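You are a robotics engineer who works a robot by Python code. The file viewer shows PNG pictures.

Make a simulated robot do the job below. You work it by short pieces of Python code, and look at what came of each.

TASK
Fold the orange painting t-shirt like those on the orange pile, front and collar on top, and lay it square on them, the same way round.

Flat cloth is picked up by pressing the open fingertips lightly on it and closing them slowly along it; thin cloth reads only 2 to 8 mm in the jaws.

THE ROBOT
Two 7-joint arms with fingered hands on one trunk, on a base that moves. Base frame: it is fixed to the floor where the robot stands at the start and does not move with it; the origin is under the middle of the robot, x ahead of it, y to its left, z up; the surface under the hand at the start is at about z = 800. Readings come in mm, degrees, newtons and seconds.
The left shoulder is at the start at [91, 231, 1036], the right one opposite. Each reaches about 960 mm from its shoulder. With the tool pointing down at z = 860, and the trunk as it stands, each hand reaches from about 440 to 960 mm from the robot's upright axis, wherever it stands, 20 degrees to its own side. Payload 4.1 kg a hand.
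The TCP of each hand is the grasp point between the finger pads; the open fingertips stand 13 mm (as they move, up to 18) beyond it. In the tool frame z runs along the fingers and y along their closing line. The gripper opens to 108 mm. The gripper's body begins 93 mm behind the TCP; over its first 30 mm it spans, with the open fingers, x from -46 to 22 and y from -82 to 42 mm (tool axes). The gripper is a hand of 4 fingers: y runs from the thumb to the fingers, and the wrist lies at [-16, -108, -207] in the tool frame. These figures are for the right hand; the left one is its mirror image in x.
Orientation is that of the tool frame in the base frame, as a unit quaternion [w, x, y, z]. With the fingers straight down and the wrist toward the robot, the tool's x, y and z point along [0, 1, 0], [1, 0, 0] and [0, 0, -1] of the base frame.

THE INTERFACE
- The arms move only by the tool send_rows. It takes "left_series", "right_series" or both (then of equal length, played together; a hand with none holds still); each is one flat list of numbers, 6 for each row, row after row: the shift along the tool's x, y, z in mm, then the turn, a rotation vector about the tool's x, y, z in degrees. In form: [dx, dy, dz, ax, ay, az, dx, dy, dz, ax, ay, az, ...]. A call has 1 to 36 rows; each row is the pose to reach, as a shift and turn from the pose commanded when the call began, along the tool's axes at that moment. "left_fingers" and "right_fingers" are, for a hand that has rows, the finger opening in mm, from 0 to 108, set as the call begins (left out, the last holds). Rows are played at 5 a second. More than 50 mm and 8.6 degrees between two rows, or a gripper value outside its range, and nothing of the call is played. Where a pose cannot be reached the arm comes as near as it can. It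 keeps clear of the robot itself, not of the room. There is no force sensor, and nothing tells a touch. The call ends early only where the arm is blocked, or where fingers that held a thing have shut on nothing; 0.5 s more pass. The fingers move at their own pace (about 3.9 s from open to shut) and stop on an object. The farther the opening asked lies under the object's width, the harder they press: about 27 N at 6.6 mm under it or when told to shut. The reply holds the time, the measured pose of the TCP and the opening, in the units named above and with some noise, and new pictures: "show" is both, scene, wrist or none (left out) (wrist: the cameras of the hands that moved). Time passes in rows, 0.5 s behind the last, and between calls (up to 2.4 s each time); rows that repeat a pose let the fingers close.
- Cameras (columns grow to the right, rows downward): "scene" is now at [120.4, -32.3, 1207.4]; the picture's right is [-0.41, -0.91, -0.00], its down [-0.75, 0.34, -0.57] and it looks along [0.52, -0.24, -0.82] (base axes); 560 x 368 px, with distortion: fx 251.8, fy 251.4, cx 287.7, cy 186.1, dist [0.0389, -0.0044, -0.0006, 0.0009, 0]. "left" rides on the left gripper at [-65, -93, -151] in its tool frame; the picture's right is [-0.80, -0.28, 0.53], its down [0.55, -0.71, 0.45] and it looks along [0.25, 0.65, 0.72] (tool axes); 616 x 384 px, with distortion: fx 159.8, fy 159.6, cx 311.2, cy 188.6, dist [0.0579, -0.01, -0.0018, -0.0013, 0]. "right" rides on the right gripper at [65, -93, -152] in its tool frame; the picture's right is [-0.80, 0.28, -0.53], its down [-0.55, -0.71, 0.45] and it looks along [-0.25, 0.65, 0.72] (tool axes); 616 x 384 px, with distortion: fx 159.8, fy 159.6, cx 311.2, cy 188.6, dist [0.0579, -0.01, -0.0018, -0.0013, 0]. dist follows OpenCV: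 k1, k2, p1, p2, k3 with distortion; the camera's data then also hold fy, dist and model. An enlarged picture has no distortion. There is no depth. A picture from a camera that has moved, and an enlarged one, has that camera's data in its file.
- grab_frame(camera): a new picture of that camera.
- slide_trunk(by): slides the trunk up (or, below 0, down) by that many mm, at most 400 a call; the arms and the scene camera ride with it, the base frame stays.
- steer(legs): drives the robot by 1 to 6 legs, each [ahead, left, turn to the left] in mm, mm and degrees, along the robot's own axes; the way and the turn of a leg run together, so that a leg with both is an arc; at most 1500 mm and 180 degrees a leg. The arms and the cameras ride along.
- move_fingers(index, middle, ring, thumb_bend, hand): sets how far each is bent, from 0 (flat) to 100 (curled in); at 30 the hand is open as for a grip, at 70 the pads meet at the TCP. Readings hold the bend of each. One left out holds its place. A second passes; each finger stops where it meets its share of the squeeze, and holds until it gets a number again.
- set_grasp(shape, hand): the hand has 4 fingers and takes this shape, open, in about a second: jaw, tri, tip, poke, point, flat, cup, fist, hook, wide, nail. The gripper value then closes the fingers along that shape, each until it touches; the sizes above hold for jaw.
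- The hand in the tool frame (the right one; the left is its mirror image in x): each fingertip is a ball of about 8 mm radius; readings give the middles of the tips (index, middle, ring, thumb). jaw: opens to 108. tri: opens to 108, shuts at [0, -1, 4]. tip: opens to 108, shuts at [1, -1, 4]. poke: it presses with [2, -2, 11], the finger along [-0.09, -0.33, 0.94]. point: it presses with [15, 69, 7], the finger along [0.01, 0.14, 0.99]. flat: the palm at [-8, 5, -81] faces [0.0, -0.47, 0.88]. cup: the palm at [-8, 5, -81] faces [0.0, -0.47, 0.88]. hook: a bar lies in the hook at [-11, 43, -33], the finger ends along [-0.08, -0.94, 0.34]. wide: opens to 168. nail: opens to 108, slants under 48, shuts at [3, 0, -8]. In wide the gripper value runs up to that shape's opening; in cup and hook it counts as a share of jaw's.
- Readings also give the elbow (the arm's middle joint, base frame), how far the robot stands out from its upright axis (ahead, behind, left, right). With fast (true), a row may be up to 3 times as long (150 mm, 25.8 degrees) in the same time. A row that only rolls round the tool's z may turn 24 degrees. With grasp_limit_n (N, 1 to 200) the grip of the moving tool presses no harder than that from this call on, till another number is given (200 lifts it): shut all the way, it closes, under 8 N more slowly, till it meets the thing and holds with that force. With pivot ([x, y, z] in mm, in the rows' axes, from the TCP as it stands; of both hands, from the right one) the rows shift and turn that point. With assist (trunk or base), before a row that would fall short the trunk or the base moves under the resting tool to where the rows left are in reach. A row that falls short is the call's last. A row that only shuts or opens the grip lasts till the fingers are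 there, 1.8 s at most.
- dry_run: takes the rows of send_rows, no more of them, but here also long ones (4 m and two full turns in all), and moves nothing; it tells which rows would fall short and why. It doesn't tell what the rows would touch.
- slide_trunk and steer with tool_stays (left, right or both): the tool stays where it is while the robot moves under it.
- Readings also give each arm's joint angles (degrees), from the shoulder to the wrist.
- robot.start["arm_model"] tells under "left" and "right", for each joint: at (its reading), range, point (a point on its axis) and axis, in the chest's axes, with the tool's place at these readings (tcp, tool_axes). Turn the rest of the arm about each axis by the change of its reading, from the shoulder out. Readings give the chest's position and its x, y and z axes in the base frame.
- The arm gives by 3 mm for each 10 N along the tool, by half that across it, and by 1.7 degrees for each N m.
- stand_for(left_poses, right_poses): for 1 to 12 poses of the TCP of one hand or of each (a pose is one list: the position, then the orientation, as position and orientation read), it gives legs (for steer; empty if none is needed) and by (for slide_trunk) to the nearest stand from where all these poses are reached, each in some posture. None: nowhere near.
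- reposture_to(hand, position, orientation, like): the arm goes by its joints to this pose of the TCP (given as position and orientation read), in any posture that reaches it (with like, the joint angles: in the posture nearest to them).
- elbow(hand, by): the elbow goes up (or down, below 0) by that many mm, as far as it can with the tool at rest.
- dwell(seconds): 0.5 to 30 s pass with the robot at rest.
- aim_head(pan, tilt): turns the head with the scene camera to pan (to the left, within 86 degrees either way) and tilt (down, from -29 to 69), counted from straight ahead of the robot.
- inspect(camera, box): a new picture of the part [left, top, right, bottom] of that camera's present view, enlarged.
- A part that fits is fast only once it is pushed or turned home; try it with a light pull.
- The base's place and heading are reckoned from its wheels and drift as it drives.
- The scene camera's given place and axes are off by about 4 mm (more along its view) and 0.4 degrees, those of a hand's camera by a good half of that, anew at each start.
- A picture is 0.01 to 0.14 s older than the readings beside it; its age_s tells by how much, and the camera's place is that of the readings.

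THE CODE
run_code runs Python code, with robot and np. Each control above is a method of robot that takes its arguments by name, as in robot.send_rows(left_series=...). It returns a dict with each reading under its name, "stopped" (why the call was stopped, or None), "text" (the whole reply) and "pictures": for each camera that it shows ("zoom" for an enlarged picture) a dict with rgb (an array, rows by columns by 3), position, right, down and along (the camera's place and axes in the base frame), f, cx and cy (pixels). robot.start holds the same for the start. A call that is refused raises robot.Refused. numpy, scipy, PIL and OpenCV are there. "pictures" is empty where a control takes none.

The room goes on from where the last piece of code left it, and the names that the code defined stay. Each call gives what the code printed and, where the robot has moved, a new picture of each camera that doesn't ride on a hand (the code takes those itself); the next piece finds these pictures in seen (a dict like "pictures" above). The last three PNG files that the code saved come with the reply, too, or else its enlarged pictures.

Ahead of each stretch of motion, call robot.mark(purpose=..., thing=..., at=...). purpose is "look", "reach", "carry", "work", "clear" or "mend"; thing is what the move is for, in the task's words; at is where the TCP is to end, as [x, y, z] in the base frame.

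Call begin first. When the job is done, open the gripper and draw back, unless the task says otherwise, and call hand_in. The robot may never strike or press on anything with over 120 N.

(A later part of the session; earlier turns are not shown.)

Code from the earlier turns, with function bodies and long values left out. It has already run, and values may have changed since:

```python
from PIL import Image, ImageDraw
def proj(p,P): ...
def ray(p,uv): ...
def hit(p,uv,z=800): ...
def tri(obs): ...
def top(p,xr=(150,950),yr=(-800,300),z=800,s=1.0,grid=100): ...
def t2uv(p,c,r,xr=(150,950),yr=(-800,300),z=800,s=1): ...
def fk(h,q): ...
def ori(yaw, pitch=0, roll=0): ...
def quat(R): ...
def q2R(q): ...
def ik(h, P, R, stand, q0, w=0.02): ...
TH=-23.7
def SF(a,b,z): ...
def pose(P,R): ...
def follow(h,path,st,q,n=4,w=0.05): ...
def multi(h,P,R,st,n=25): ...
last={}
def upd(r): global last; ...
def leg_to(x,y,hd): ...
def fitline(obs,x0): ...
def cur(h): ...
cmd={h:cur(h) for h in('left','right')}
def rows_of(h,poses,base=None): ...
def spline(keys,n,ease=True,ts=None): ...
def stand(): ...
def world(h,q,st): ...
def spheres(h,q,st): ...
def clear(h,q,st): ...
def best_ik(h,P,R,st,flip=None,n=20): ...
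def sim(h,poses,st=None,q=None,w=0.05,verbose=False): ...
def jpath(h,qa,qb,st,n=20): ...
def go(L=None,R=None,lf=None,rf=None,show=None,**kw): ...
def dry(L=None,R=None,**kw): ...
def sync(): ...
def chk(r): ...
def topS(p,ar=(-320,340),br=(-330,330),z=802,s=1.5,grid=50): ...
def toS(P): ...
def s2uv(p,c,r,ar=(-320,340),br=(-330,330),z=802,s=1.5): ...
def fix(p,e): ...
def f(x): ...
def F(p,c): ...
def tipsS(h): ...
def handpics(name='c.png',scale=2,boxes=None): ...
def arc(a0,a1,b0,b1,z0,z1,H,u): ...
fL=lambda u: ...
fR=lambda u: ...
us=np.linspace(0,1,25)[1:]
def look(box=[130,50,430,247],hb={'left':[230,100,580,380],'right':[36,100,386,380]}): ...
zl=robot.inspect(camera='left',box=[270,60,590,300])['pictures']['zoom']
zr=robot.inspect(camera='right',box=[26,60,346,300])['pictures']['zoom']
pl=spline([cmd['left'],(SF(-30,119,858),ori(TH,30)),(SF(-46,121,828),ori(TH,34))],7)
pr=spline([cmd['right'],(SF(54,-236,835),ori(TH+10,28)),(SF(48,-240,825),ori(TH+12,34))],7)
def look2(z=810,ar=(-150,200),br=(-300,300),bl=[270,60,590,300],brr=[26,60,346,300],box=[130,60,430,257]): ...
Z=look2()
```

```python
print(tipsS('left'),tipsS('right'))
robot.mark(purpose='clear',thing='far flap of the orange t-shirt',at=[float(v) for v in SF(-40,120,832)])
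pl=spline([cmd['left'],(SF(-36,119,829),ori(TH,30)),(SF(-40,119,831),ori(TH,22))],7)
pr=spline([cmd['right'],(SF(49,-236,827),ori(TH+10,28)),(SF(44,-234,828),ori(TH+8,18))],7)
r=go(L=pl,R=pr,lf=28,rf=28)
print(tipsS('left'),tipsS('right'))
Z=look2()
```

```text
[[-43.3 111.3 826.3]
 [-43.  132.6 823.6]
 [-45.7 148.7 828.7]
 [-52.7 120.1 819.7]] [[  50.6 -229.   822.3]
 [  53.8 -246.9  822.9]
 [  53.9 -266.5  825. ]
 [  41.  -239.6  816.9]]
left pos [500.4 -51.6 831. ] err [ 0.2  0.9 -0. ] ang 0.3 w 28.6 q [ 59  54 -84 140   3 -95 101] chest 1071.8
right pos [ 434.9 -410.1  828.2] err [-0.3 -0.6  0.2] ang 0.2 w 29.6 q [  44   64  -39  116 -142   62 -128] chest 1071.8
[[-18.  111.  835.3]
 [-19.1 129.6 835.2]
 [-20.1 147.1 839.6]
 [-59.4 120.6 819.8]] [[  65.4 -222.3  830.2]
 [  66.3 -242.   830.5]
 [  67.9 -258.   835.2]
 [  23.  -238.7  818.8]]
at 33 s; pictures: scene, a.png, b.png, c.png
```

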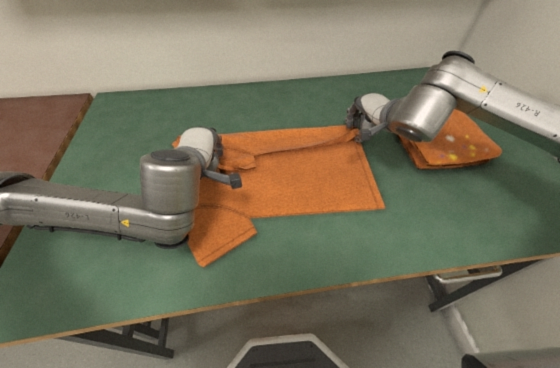

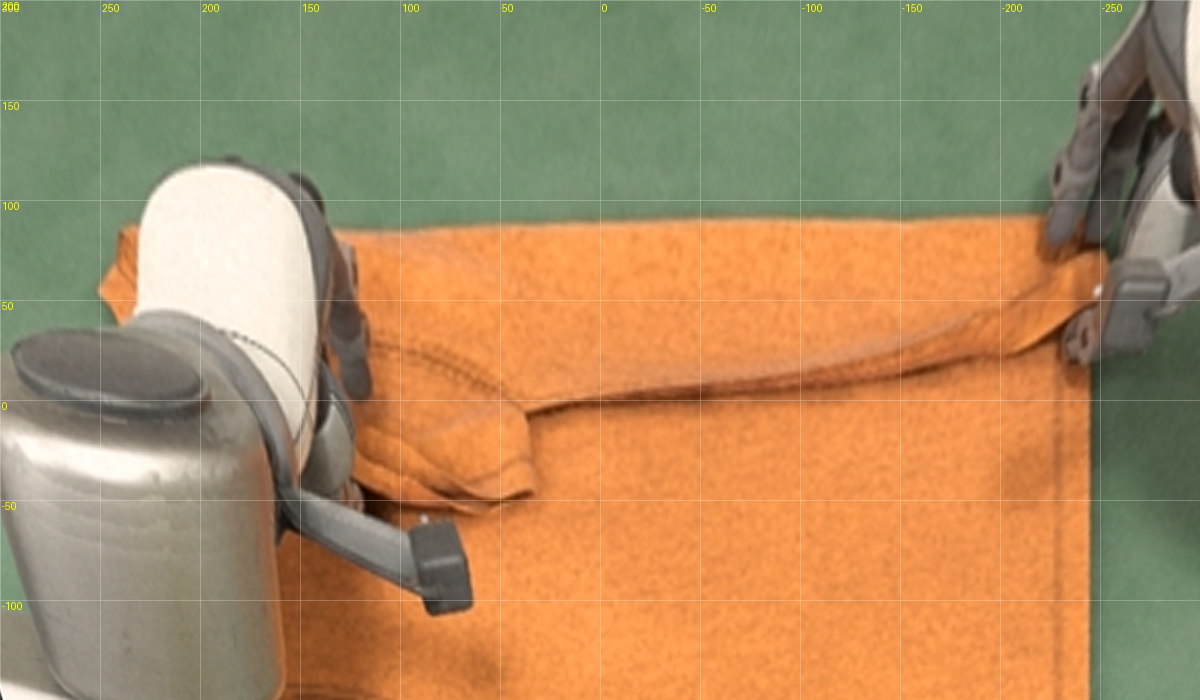

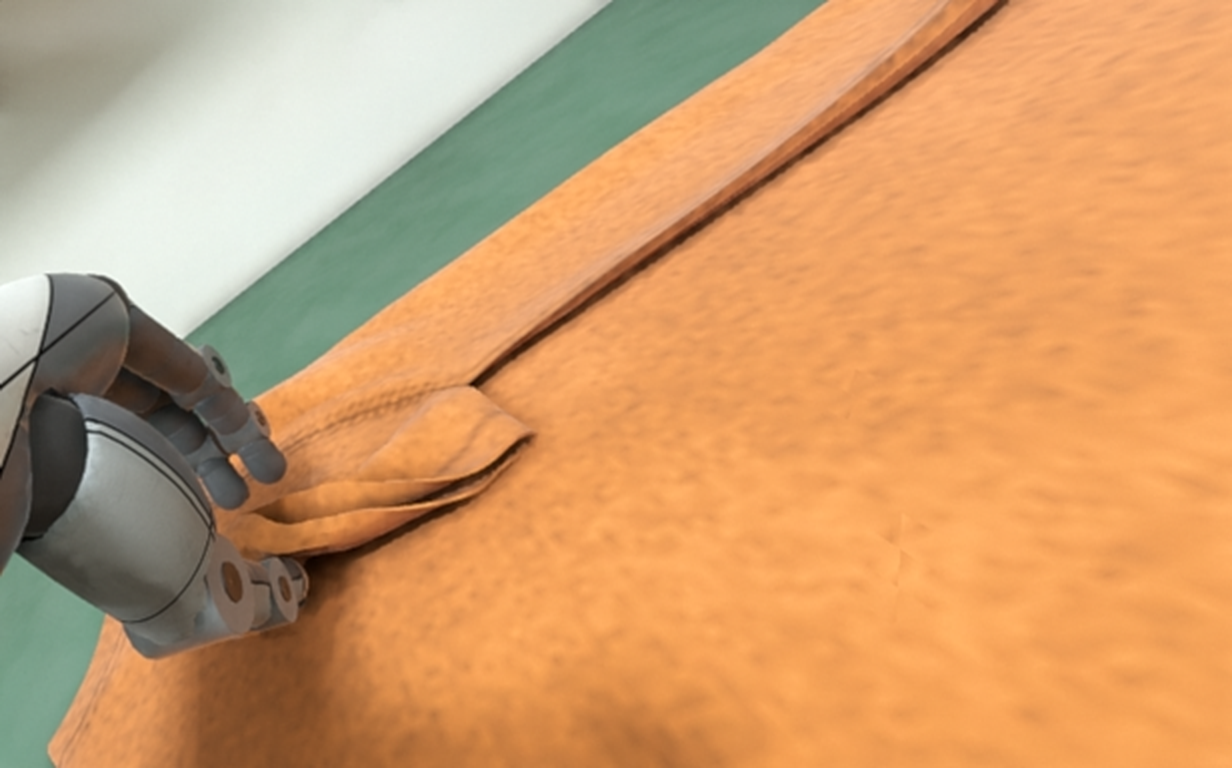

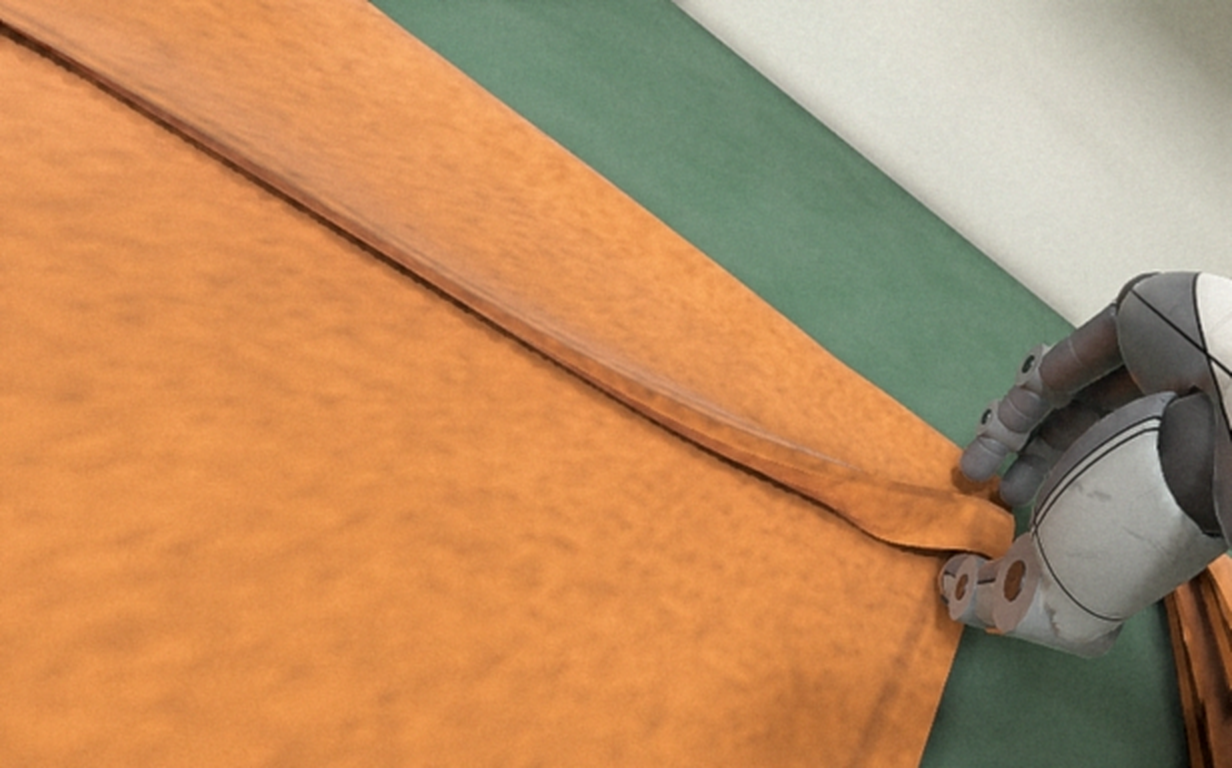

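```python
pl=spline([cmd['left'],(SF(-70,120,827),ori(TH,8)),(SF(-105,120,829),ori(TH+3,3)),(SF(-125,120,850),ori(TH+5,0))],10)
pr=spline([cmd['right'],(SF(15,-236,826),ori(TH+6,5)),(SF(-25,-236,827),ori(TH+4,0)),(SF(-60,-234,850),ori(TH,0))],10)
print(sim('left',pl),sim('right',pr))
if dry(L=pl,R=pr):
    r=go(L=pl,R=pr)
    Z=look2(ar=(-200,150))
```

```text
(array([  54.62943523,   44.7735924 ,  -58.26626739,  141.        ,
         42.24230755, -112.        ,   94.15689997]), 56, {'side': (728, 'cam', 9), 'back': (330, 'knuckle', 0), 'shelf': (289, 'wrist', 9), 'table': (-28, 'upper', 5)}) (array([  49.52654271,   67.3897922 ,  -38.91587957,  124.22445964,
       -125.55657273,   84.32177809, -119.64373084]), 0, {'side': (107, 'upper', 9), 'back': (265, 'knuckle', 0), 'shelf': (277, 'wrist', 4), 'table': (44, 'knuckle', 4)})
left hand would fall short: row 7, 8, 9, 10 (row 7: joint 4, 6 at its end (1 is at the shoulder); short by 3.0 mm and 0.0 degrees; another posture of the arm reaches the last pose; with assist the robot looks for a place from which the rows are in reach)
at 33 s; pictures: scene
```

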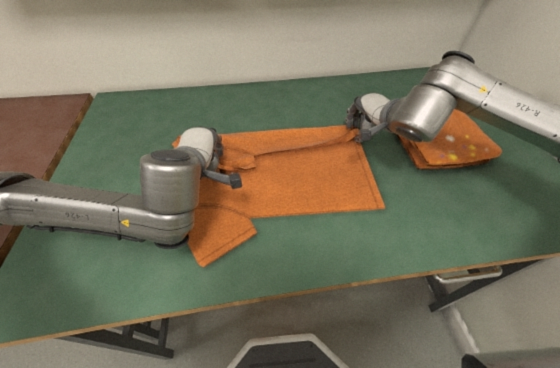

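```python
pl=spline([cmd['left'],(SF(-60,120,828),ori(TH-4,10)),(SF(-80,118,828),ori(TH-10,3))],8)
pr=spline([cmd['right'],(SF(15,-236,826),ori(TH+6,5)),(SF(-30,-236,828),ori(TH+2,0))],8)
print(sim('left',pl),sim('right',pr))
if dry(L=pl,R=pr):
    r=go(L=pl,R=pr)
    Z=look2(ar=(-200,150))
```

```text
(array([  35.68540691,   36.77988199,  -43.8300326 ,  141.        ,
         23.28200141, -106.45982004,   61.52525118]), 0, {'side': (750, 'cam', 0), 'back': (331, 'knuckle', 0), 'shelf': (316, 'wrist', 7), 'table': (-32, 'upper', 7)}) (array([  48.54935264,   65.38695088,  -40.54450366,  118.23159277,
       -127.29080578,   79.39688159, -124.95169307]), 0, {'side': (113, 'upper', 0), 'back': (265, 'knuckle', 0), 'shelf': (277, 'wrist', 4), 'table': (44, 'knuckle', 5)})
every row is in reach
left pos [462.9 -36.9 827.8] err [-0.3  0.4 -0.2] ang 0.2 w 28.6 q [ 64  60 -78 144  31 -85  92] chest 1071.5
right pos [ 366.1 -381.3  827.9] err [-0.6  0.2 -0.1] ang 0.2 w 29.6 q [  48   66  -40  119 -127   80 -125] chest 1071.5
at 35 s; pictures: scene, a.png, b.png, c.png
```

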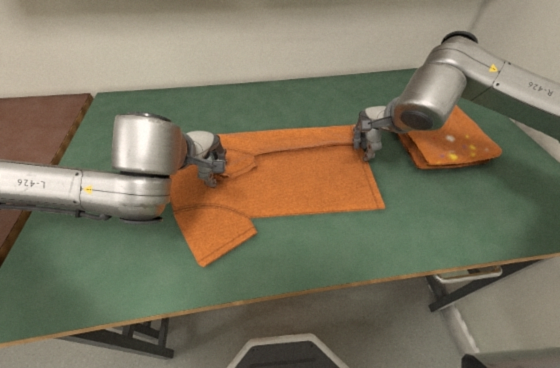

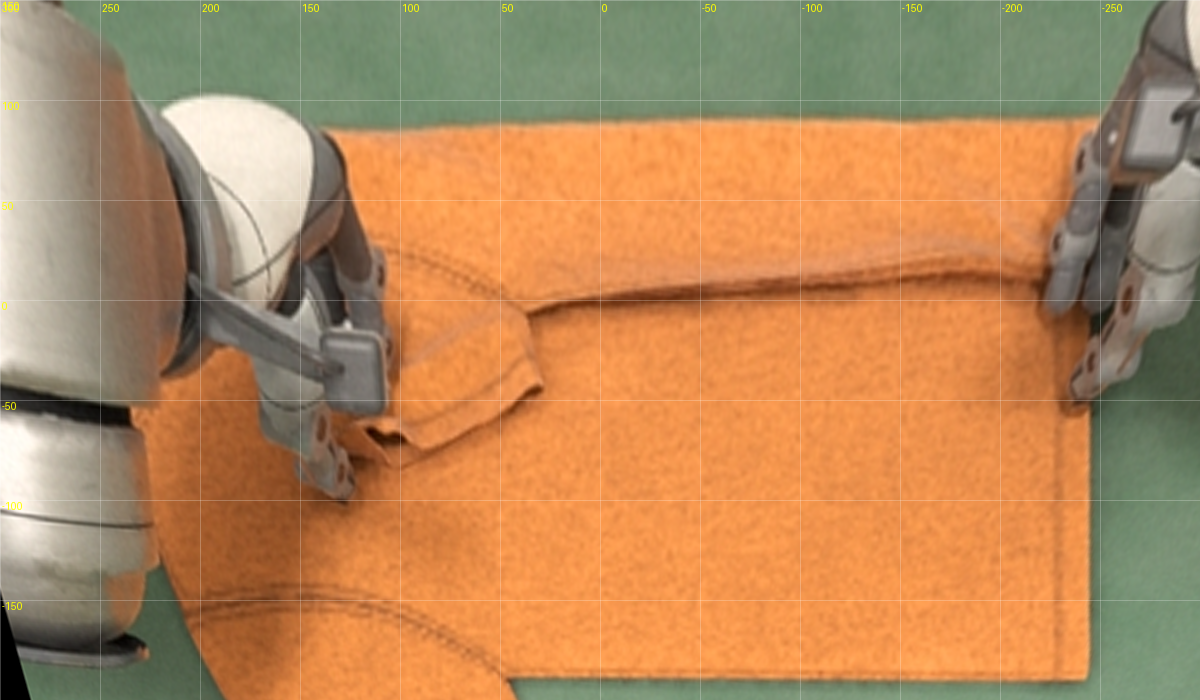

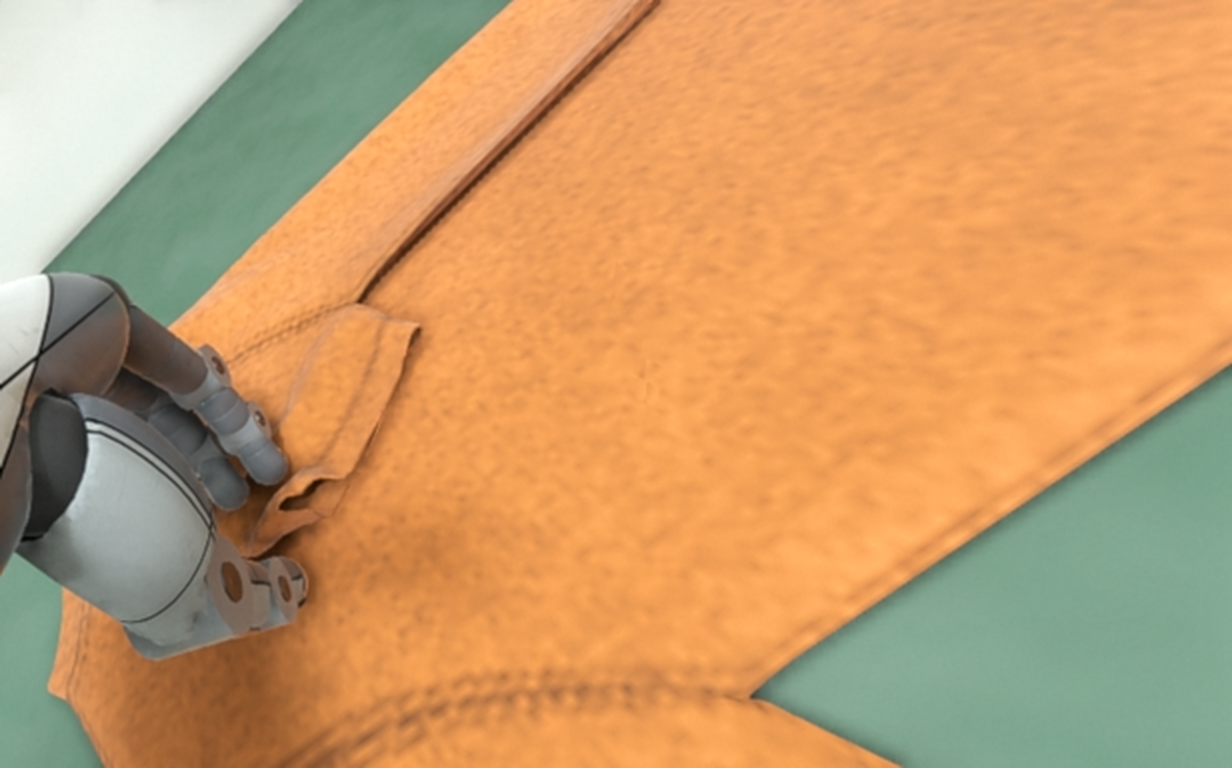

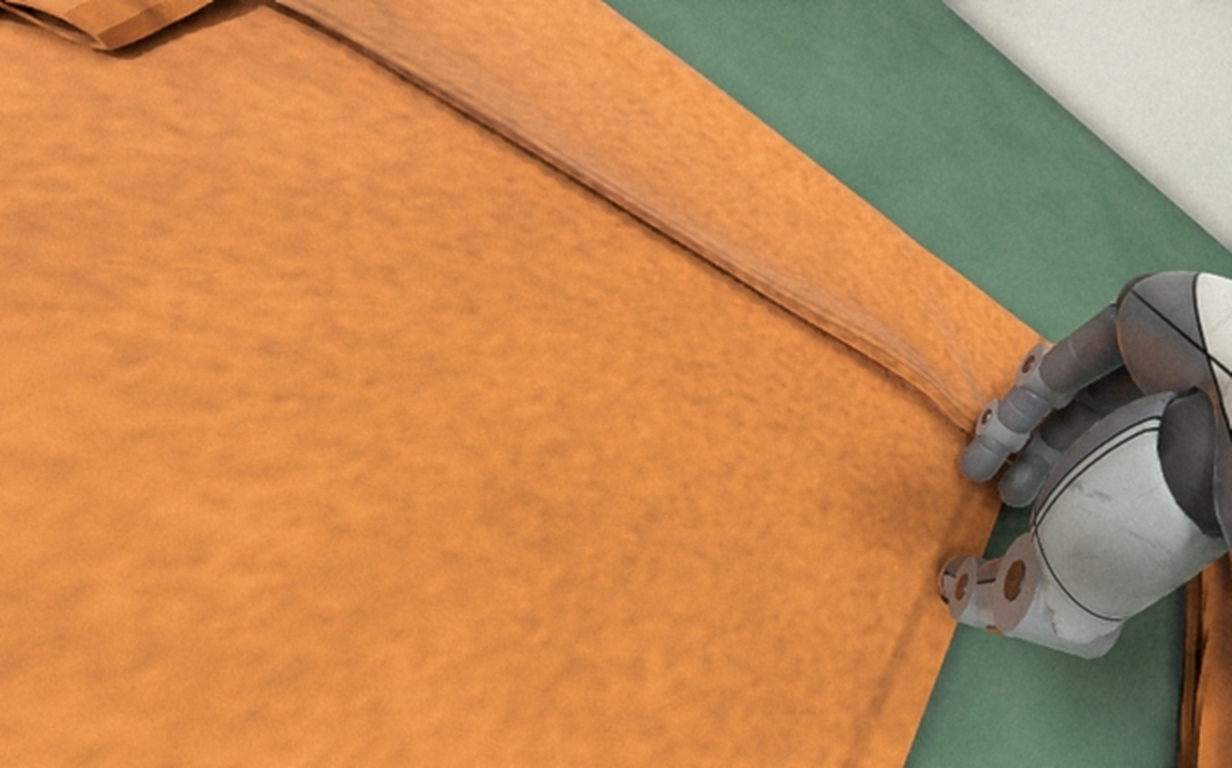

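```python
gL=lambda u:(arc(-232,22,120,120,814,832,118,u),ori(TH,-25*u))
gR=lambda u:(arc(-138,-58,-230,-236,814,826,36,u),ori(TH,-25*u))
s_=stand();print(toS([s_[0],s_[1],0]))
for back,cz in((0,1250),(40,1250),(80,1250),(40,1300),(80,1200),(120,1200),(120,1150)):
    st=stand();d=SF(-back,0,0)-SF(0,0,0);st[0]+=d[0];st[1]+=d[1];dz=cz-st[3];st[3]=cz
    res=[]
    for h,g,g0 in(('left',gL,SF(-258,120,813)),('right',gR,SF(-163,-230,813))):
        P,R=cmd[h];P=P+d+[0,0,dz]
        path=spline([(P,R),(g0+[0,0,40],ori(TH)),(g0,ori(TH))],8)+[g(u) for u in np.linspace(0,1,11)]
        q,em,mn=sim(h,path,st);qg=sim(h,path[:8],st)[0]
        res.append((em,qg.round().astype(int).tolist(),q.round().astype(int).tolist(),{k:v[0] for k,v in mn.items()}))
    print(back,cz);print('  ',res[0]);print('  ',res[1])
```

```text
[-598.10998922   -3.06770243    0.        ]
0 1250
   (31, [-34, -17, -33, 135, -31, -74, 2], [34, -15, 6, 83, -16, -103, 6], {'side': 738, 'back': 225, 'shelf': 111, 'table': 30})
   (0, [25, 62, -51, 131, -159, 74, -109], [42, 53, -51, 95, -122, 78, -135], {'side': 97, 'back': 330, 'shelf': 195, 'table': 25})
40 1250
   (16, [-24, -14, -30, 132, -29, -79, 6], [40, -13, 8, 74, -14, -99, 8], {'side': 738, 'back': 225, 'shelf': 111, 'table': 30})
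   (0, [28, 60, -50, 125, -156, 72, -112], [45, 50, -50, 87, -121, 77, -140], {'side': 106, 'back': 330, 'shelf': 195, 'table': 25})
80 1250
   (11, [-10, 4, -36, 129, -21, -87, 28], [46, -9, 9, 63, -11, -94, 10], {'side': 738, 'back': 225, 'shelf': 111, 'table': 30})
   (0, [31, 58, -50, 118, -153, 69, -116], [48, 46, -50, 78, -121, 76, -146], {'side': 115, 'back': 330, 'shelf': 195, 'table': 25})
40 1300
   (7, [-24, -6, -32, 125, -27, -72, 17], [36, -6, -3, 70, -3, -93, 16], {'side': 738, 'back': 225, 'shelf': 111, 'table': 30})
   (1, [25, 57, -53, 119, -161, 67, -112], [43, 47, -53, 82, -123, 72, -142], {'side': 108, 'back': 330, 'shelf': 195, 'table': 25})
80 1200
   (36, [-11, -14, -28, 133, -28, -91, 7], [50, -12, 14, 66, -15, -100, 7], {'side': 738, 'back': 225, 'shelf': 111, 'table': 27})
   (0, [34, 61, -48, 122, -147, 74, -116], [51, 49, -48, 82, -118, 81, -144], {'side': 114, 'back': 330, 'shelf': 195, 'table': 25})
120 1200
   (4, [12, 25, -48, 133, -6, -100, 55], [56, 20, -41, 66, 42, -90, 41], {'side': 738, 'back': 225, 'shelf': 111, 'table': 30})
   (0, [37, 58, -47, 115, -145, 71, -120], [54, 45, -48, 72, -118, 80, -150], {'side': 121, 'back': 330, 'shelf': 195, 'table': 25})
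120 1150
   (51, [1, -18, -22, 133, -28, -101, 4], [61, -11, 22, 56, -19, -98, 5], {'side': 729, 'back': 225, 'shelf': 111, 'table': 17})
   (0, [41, 61, -45, 118, -140, 75, -120], [57, 47, -47, 74, -116, 84, -149], {'side': 121, 'back': 330, 'shelf': 195, 'table': 25})
at 35 s; pictures: none, as the robot has not moved
```

```python
st=stand();st[3]=1250
for h in('left','right'):print(clear(h,last[h+'_joint angles'],st))
robot.mark(purpose='reach',thing='near sleeve tip and near hem corner of the orange t-shirt',at=[float(v) for v in SF(-258,120,813)])
r=chk(robot.slide_trunk(by=180))
r=chk(robot.steer(legs=[[-125,0,0]]));sync();print(r['text'])
zs=robot.inspect(camera='scene',box=[150,60,450,257])['pictures']['zoom']
topS(F(zs,'scene'),ar=(-320,150),br=(-300,300),z=805,s=2).save('a.png')
L3=robot.grab_frame(camera='left')['pictures']['left'];R3=robot.grab_frame(camera='right')['pictures']['right']
topS(F(L3,'left'),ar=(-320,150),br=(-300,300),z=805,s=2).save('b.png');topS(F(R3,'right'),ar=(-320,150),br=(-300,300),z=805,s=2).save('c.png')
```

```text
{'side': (766, 'cam'), 'back': (352, 'knuckle'), 'shelf': (200, 'hand'), 'table': (228, 'knuckle')}
{'side': (112, 'upper'), 'back': (324, 'knuckle'), 'shelf': (179, 'hand'), 'table': (228, 'knuckle')}
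clock: 40.0
left_position: [348.9, 14.5, 1007.4]
left_orientation: [0.021, 0.881, 0.473, 0.013]
left_gripper_width: 28.6
left_shape: jaw
left_bend: [60.0, 60.0, 60.0, 59.0]
left_fingertips: [[-8.9, 22.2, 4.3], [9.7, 21.1, 4.0], [27.3, 21.8, -0.4], [0.7, -22.0, 3.2]]
left_joint angles: [64.2, 59.6, -78.8, 144.0, 30.6, -84.7, 92.5]
left_elbow: [363.0, 419.0, 1213.0]
right_position: [252.2, -330.0, 1007.5]
right_orientation: [-0.002, 0.828, 0.561, 0.0]
right_gripper_width: 29.6
right_shape: jaw
right_bend: [59.0, 60.0, 60.0, 58.0]
right_fingertips: [[9.3, 22.5, 5.1], [-10.3, 20.8, 4.3], [-26.4, 21.6, -0.4], [-1.0, -23.2, 2.4]]
right_joint angles: [48.3, 65.4, -39.6, 118.8, -127.2, 80.0, -125.0]
right_elbow: [-119.0, -508.0, 1185.0]
trunk travel left (down, up): [-759.0, 181.0]
robot x, y, heading: [-176.5, 111.4, -24.1]
stands out: [630.0, 290.0, 570.0, 620.0]
chest position: [-169.7, 110.8, 1252.2]
chest axes: [[0.9129, -0.4081, -0.0042], [0.4081, 0.9129, 0.0004], [0.0036, -0.0021, 1.0]]
head pan, tilt: [-5.0, 52.0]
at 40 s; pictures: scene, a.png, b.png, c.png
```

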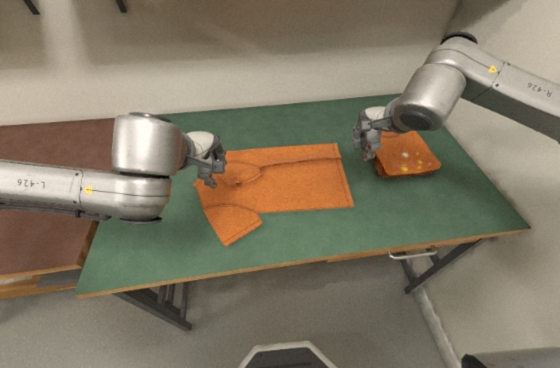

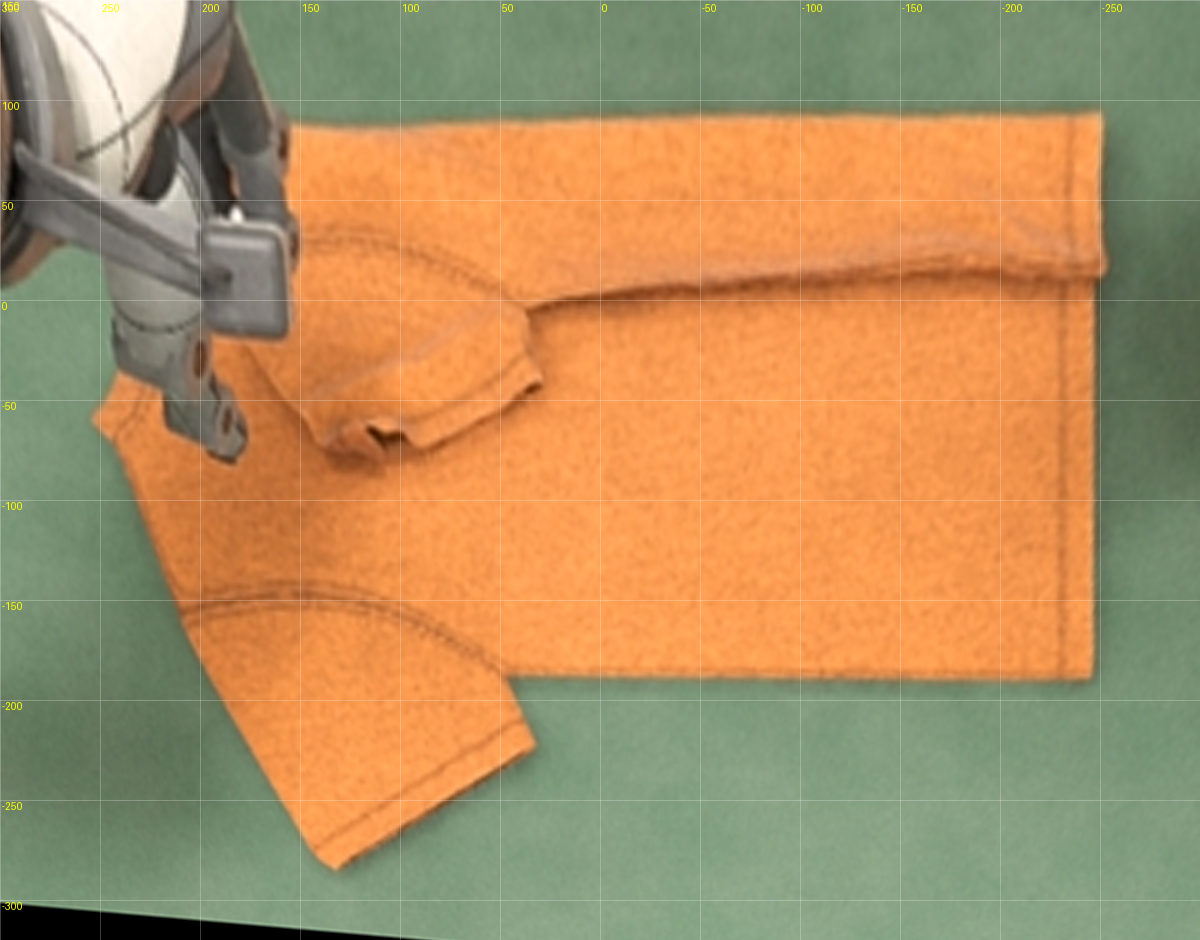

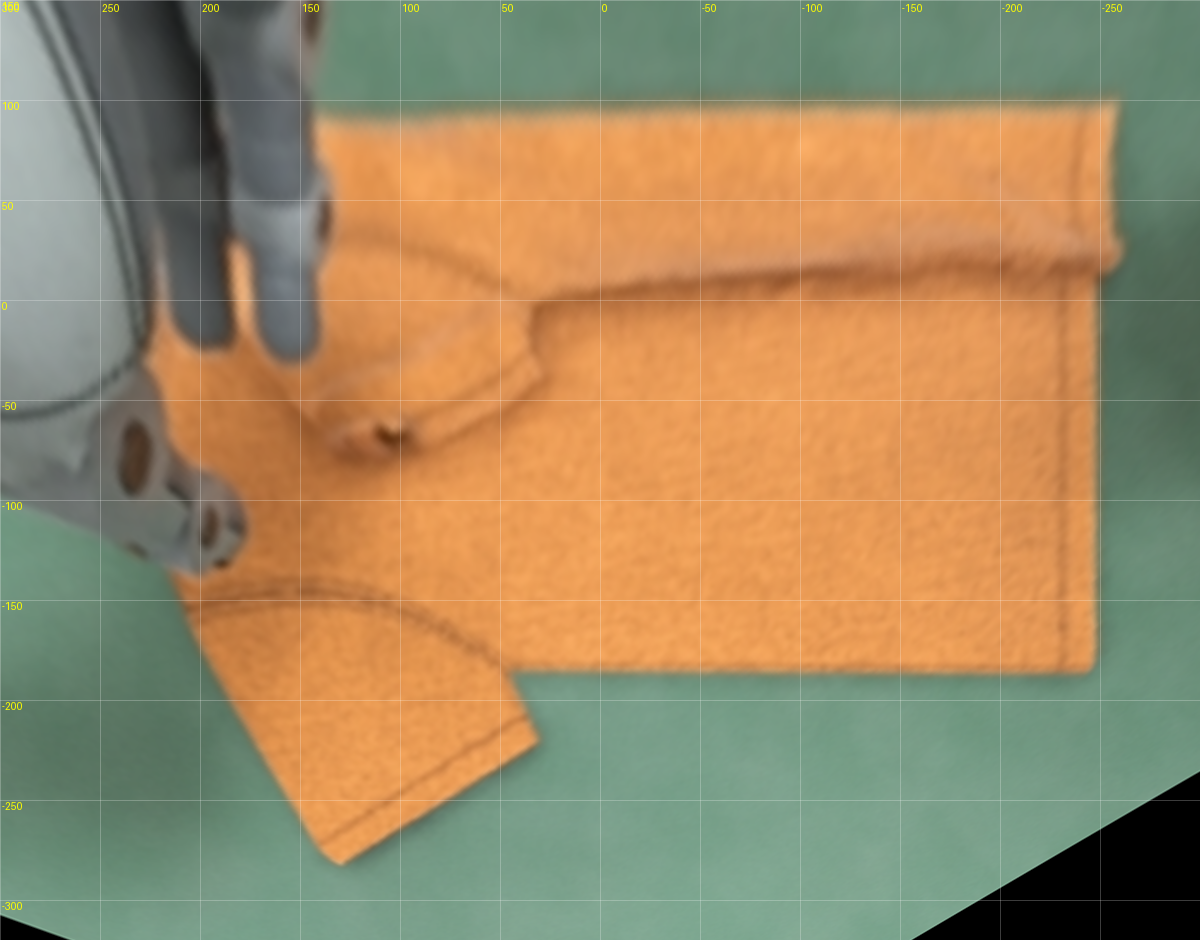

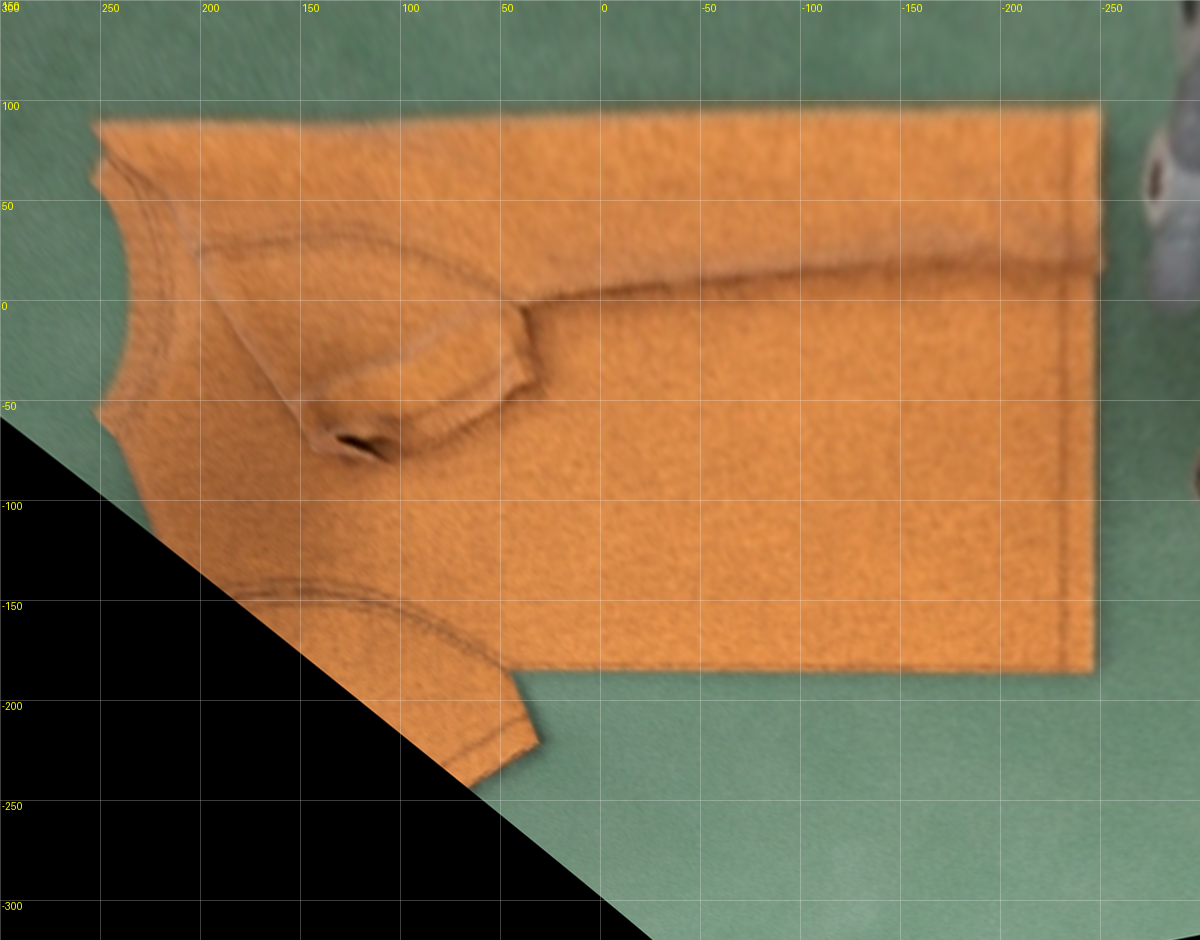

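```python
pl=spline([cmd['left'],(SF(-256,126,850),ori(TH,3)),(SF(-259,126,813),ori(TH,3))],11,ts=[0,0.68,1])
pr=spline([cmd['right'],(SF(-165,-226,850),ori(TH,3)),(SF(-166,-226,813),ori(TH,3))],11,ts=[0,0.68,1])
gL=lambda u:(arc(-233,14,126,126,814,834,112,u),ori(TH,2-27*u))
gR=lambda u:(arc(-140,-57,-226,-234,814,826,36,u),ori(TH,2-27*u))
print(sim('left',pl),sim('right',pr))
us=np.linspace(0,1,21)[1:]
if dry(L=pl+[gL(u) for u in us],R=pr+[gR(u) for u in us]):
    r=go(L=pl,R=pr,lf=40,rf=40)
    for h in('left','right'):print(h,tipsS(h))
    handpics()
```

```text
(array([ 18.10890379,  38.29768488, -64.16928366, 127.83723018,
        -6.37684756, -87.56266623,  75.29177225]), 1, {'side': (767, 'cam', 6), 'back': (480, 'knuckle', 0), 'shelf': (314, 'hand', 0), 'table': (31, 'knuckle', 10)}) (array([  32.72323175,   54.9390523 ,  -49.40721866,  111.7679679 ,
       -154.47868602,   66.28468033, -118.11162217]), 0, {'side': (123, 'upper', 0), 'back': (448, 'knuckle', 0), 'shelf': (286, 'hand', 0), 'table': (31, 'knuckle', 10)})
every row is in reach
left pos [302.5  42.5 814.4] err [0.  0.5 1.4] ang 0.3 w 39.9 q [ 43  49 -93 130   0 -86 104] chest 1252.7
right pos [ 245.2 -317.5  815.3] err [-1.   0.2  2.3] ang 0.1 w 39.5 q [  33   56  -50  113 -155   67 -117] chest 1252.7
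left [[-230.9  117.5  812. ]
 [-230.9  136.9  812. ]
 [-231.8  153.7  816.6]
 [-286.5  129.2  809.6]]
right [[-138.4 -217.3  811.1]
 [-139.1 -236.   813.9]
 [-138.7 -253.3  816.7]
 [-194.5 -227.   811.1]]
at 43 s; pictures: scene, c.png
```

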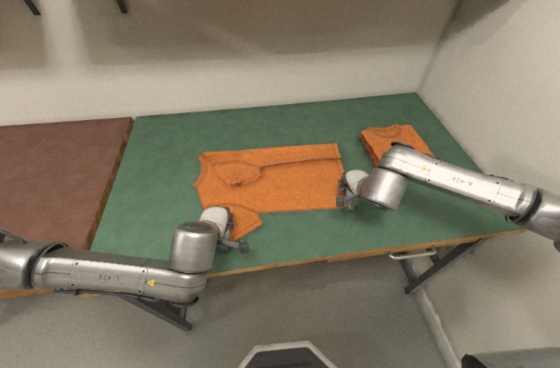

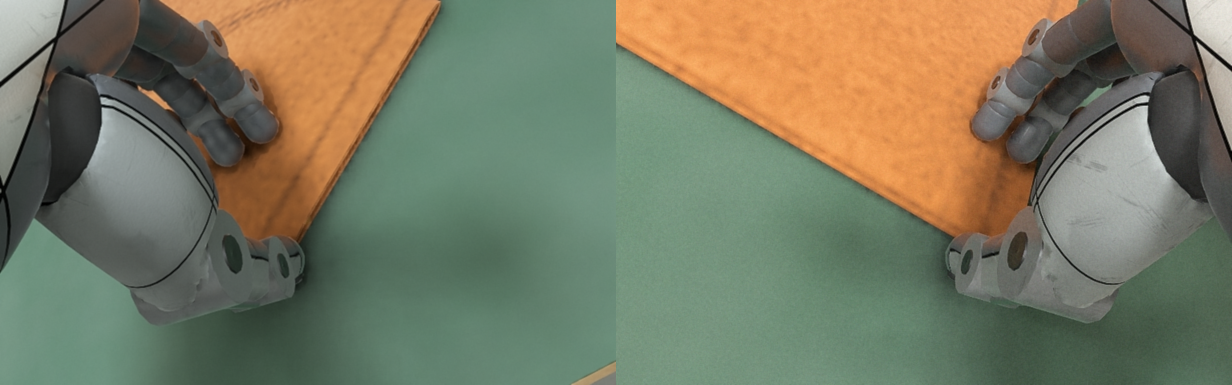

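```python
robot.mark(purpose='work',thing='pinch the near edge of the orange t-shirt',at=[float(v) for v in SF(-235,126,811.5)])
pl=[(SF(-259+24*min(1,(i+1)/7),126,811.5),ori(TH,3)) for i in range(9)]
pr=[(SF(-166+24*min(1,(i+1)/7),-226,812),ori(TH,3)) for i in range(9)]
r=go(L=pl,R=pr,lf=0,rf=0)
for h in('left','right'):print(h,last[h+'_bend'],'\n',tipsS(h))
handpics();
```

```text
left pos [321.9  33.3 815.7] err [-2.6  1.   4.2] ang 0.5 w 0.0 q [ 45  49 -91 128   3 -83 103] chest 1252.6
right pos [ 266.3 -325.4  817. ] err [-1.8  2.   5. ] ang 0.5 w 0.0 q [  36   55  -50  108 -152   65 -120] chest 1252.6
left [71.0, 71.0, 71.0, 70.0] 
 [[-236.6  116.6  812.9]
 [-237.6  136.1  810.8]
 [-236.3  153.   815.4]
 [-253.2  126.4  810.6]]
right [71.0, 71.0, 72.0, 70.0] 
 [[-143.7 -215.5  813. ]
 [-143.1 -235.1  811.8]
 [-144.5 -251.8  816.6]
 [-161.9 -226.6  810.5]]
at 46 s; pictures: scene, c.png
```

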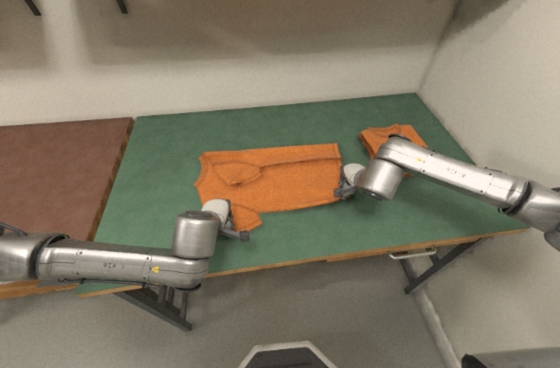

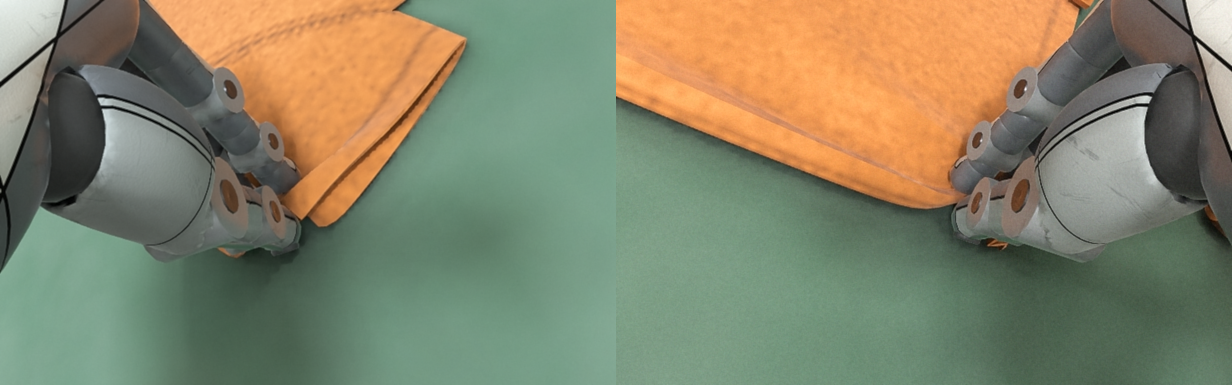

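```python
gL=lambda u:(arc(-236,14,126,126,815,834,112,u),ori(TH,3-28*u))
gR=lambda u:(arc(-143,-57,-226,-234,815,826,36,u),ori(TH,3-28*u))
robot.mark(purpose='work',thing='fold the near side of the orange t-shirt in',at=[float(v) for v in gL(1)[0]])
r=go(L=[gL(u) for u in us[:8]],R=[gR(u) for u in us[:8]])
Z=look(box=[170,110,400,261])
```

```text
left pos [403.9  -2.4 925.2] err [-0.3  0.3  0.9] ang 0.5 w 0.0 q [ 62  53 -79 126  39 -80  91] chest 1251.7
right pos [ 292.8 -342.7  851.7] err [-0.9 -0.6 -0.4] ang 0.4 w 0.0 q [  44   54  -49   98 -134   70 -131] chest 1251.7
at 49 s; pictures: scene, c.png, a.png
```

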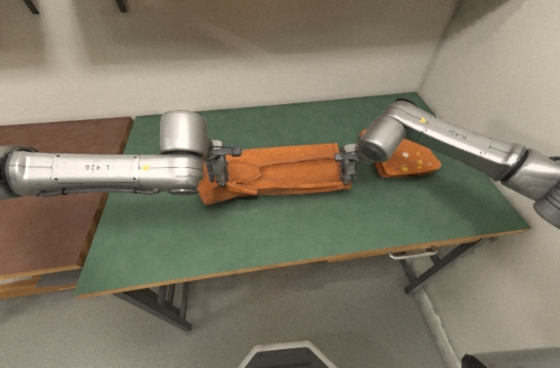

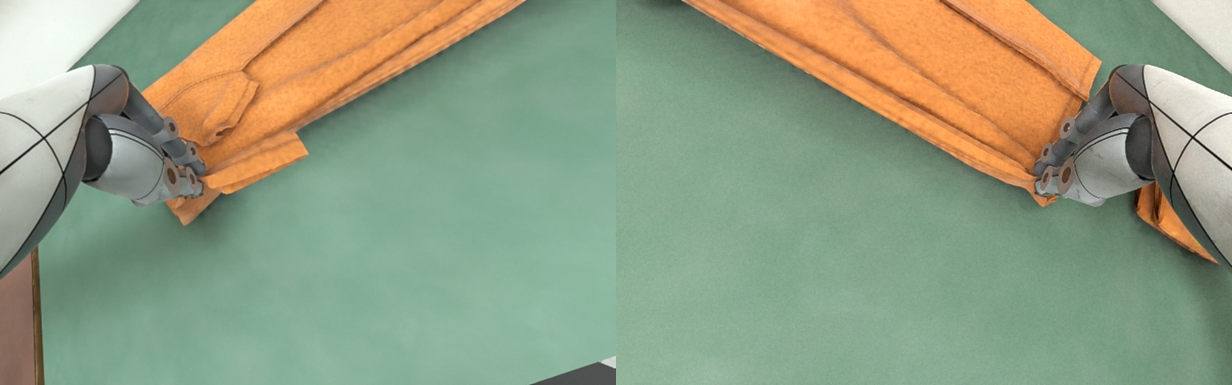

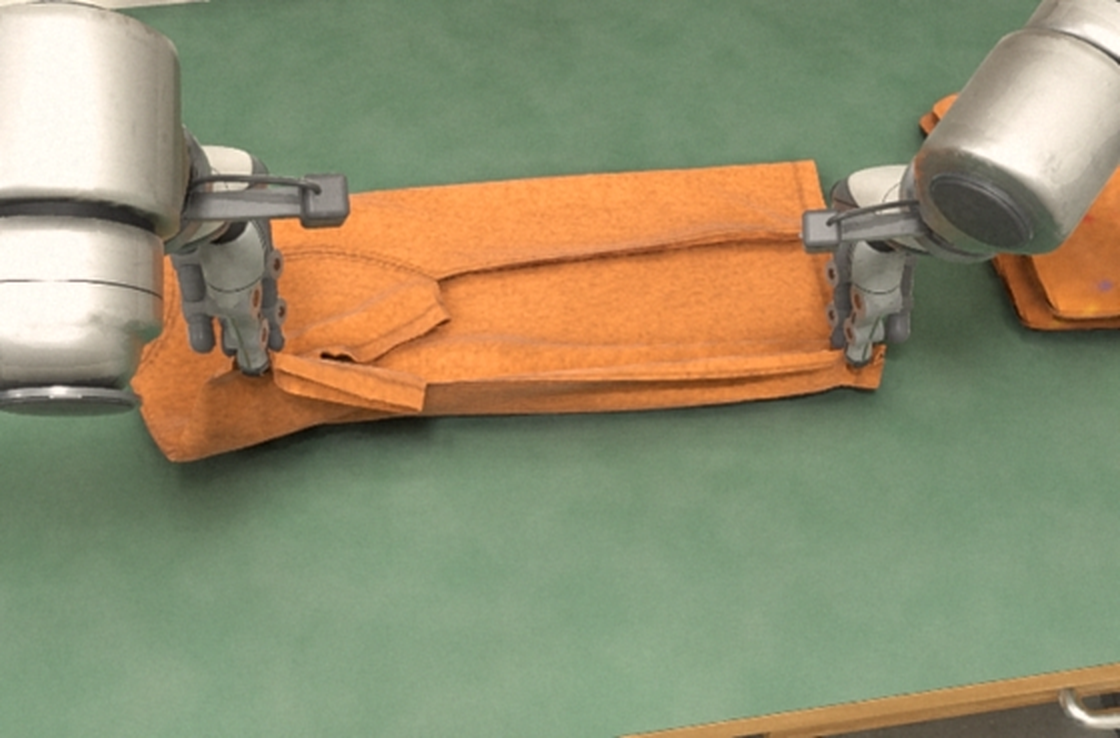

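```python
r=go(L=[gL(u) for u in us[8:17]],R=[gR(u) for u in us[8:17]])
print(toS(cur('left')[0]),toS(cur('right')[0]))
Z=look2(z=807,ar=(-200,150),box=[170,110,400,261],bl=[200,60,560,330],brr=[56,60,416,330])
```

```text
left pos [531.2 -58.4 879.3] err [-0.1  0.1  1.6] ang 0.2 w 0.0 q [ 69  39 -78  84  63 -70  64] chest 1251.4
right pos [ 335.  -364.6  839.4] err [-1.  -0.   0.1] ang 0.3 w 0.0 q [  51   46  -50   75 -122   73 -146] chest 1251.4
[ -9.23101876 126.01761104 879.3       ] [ -65.80761036 -233.22042882  839.4       ]
at 52 s; pictures: scene, a.png, b.png, c.png
```

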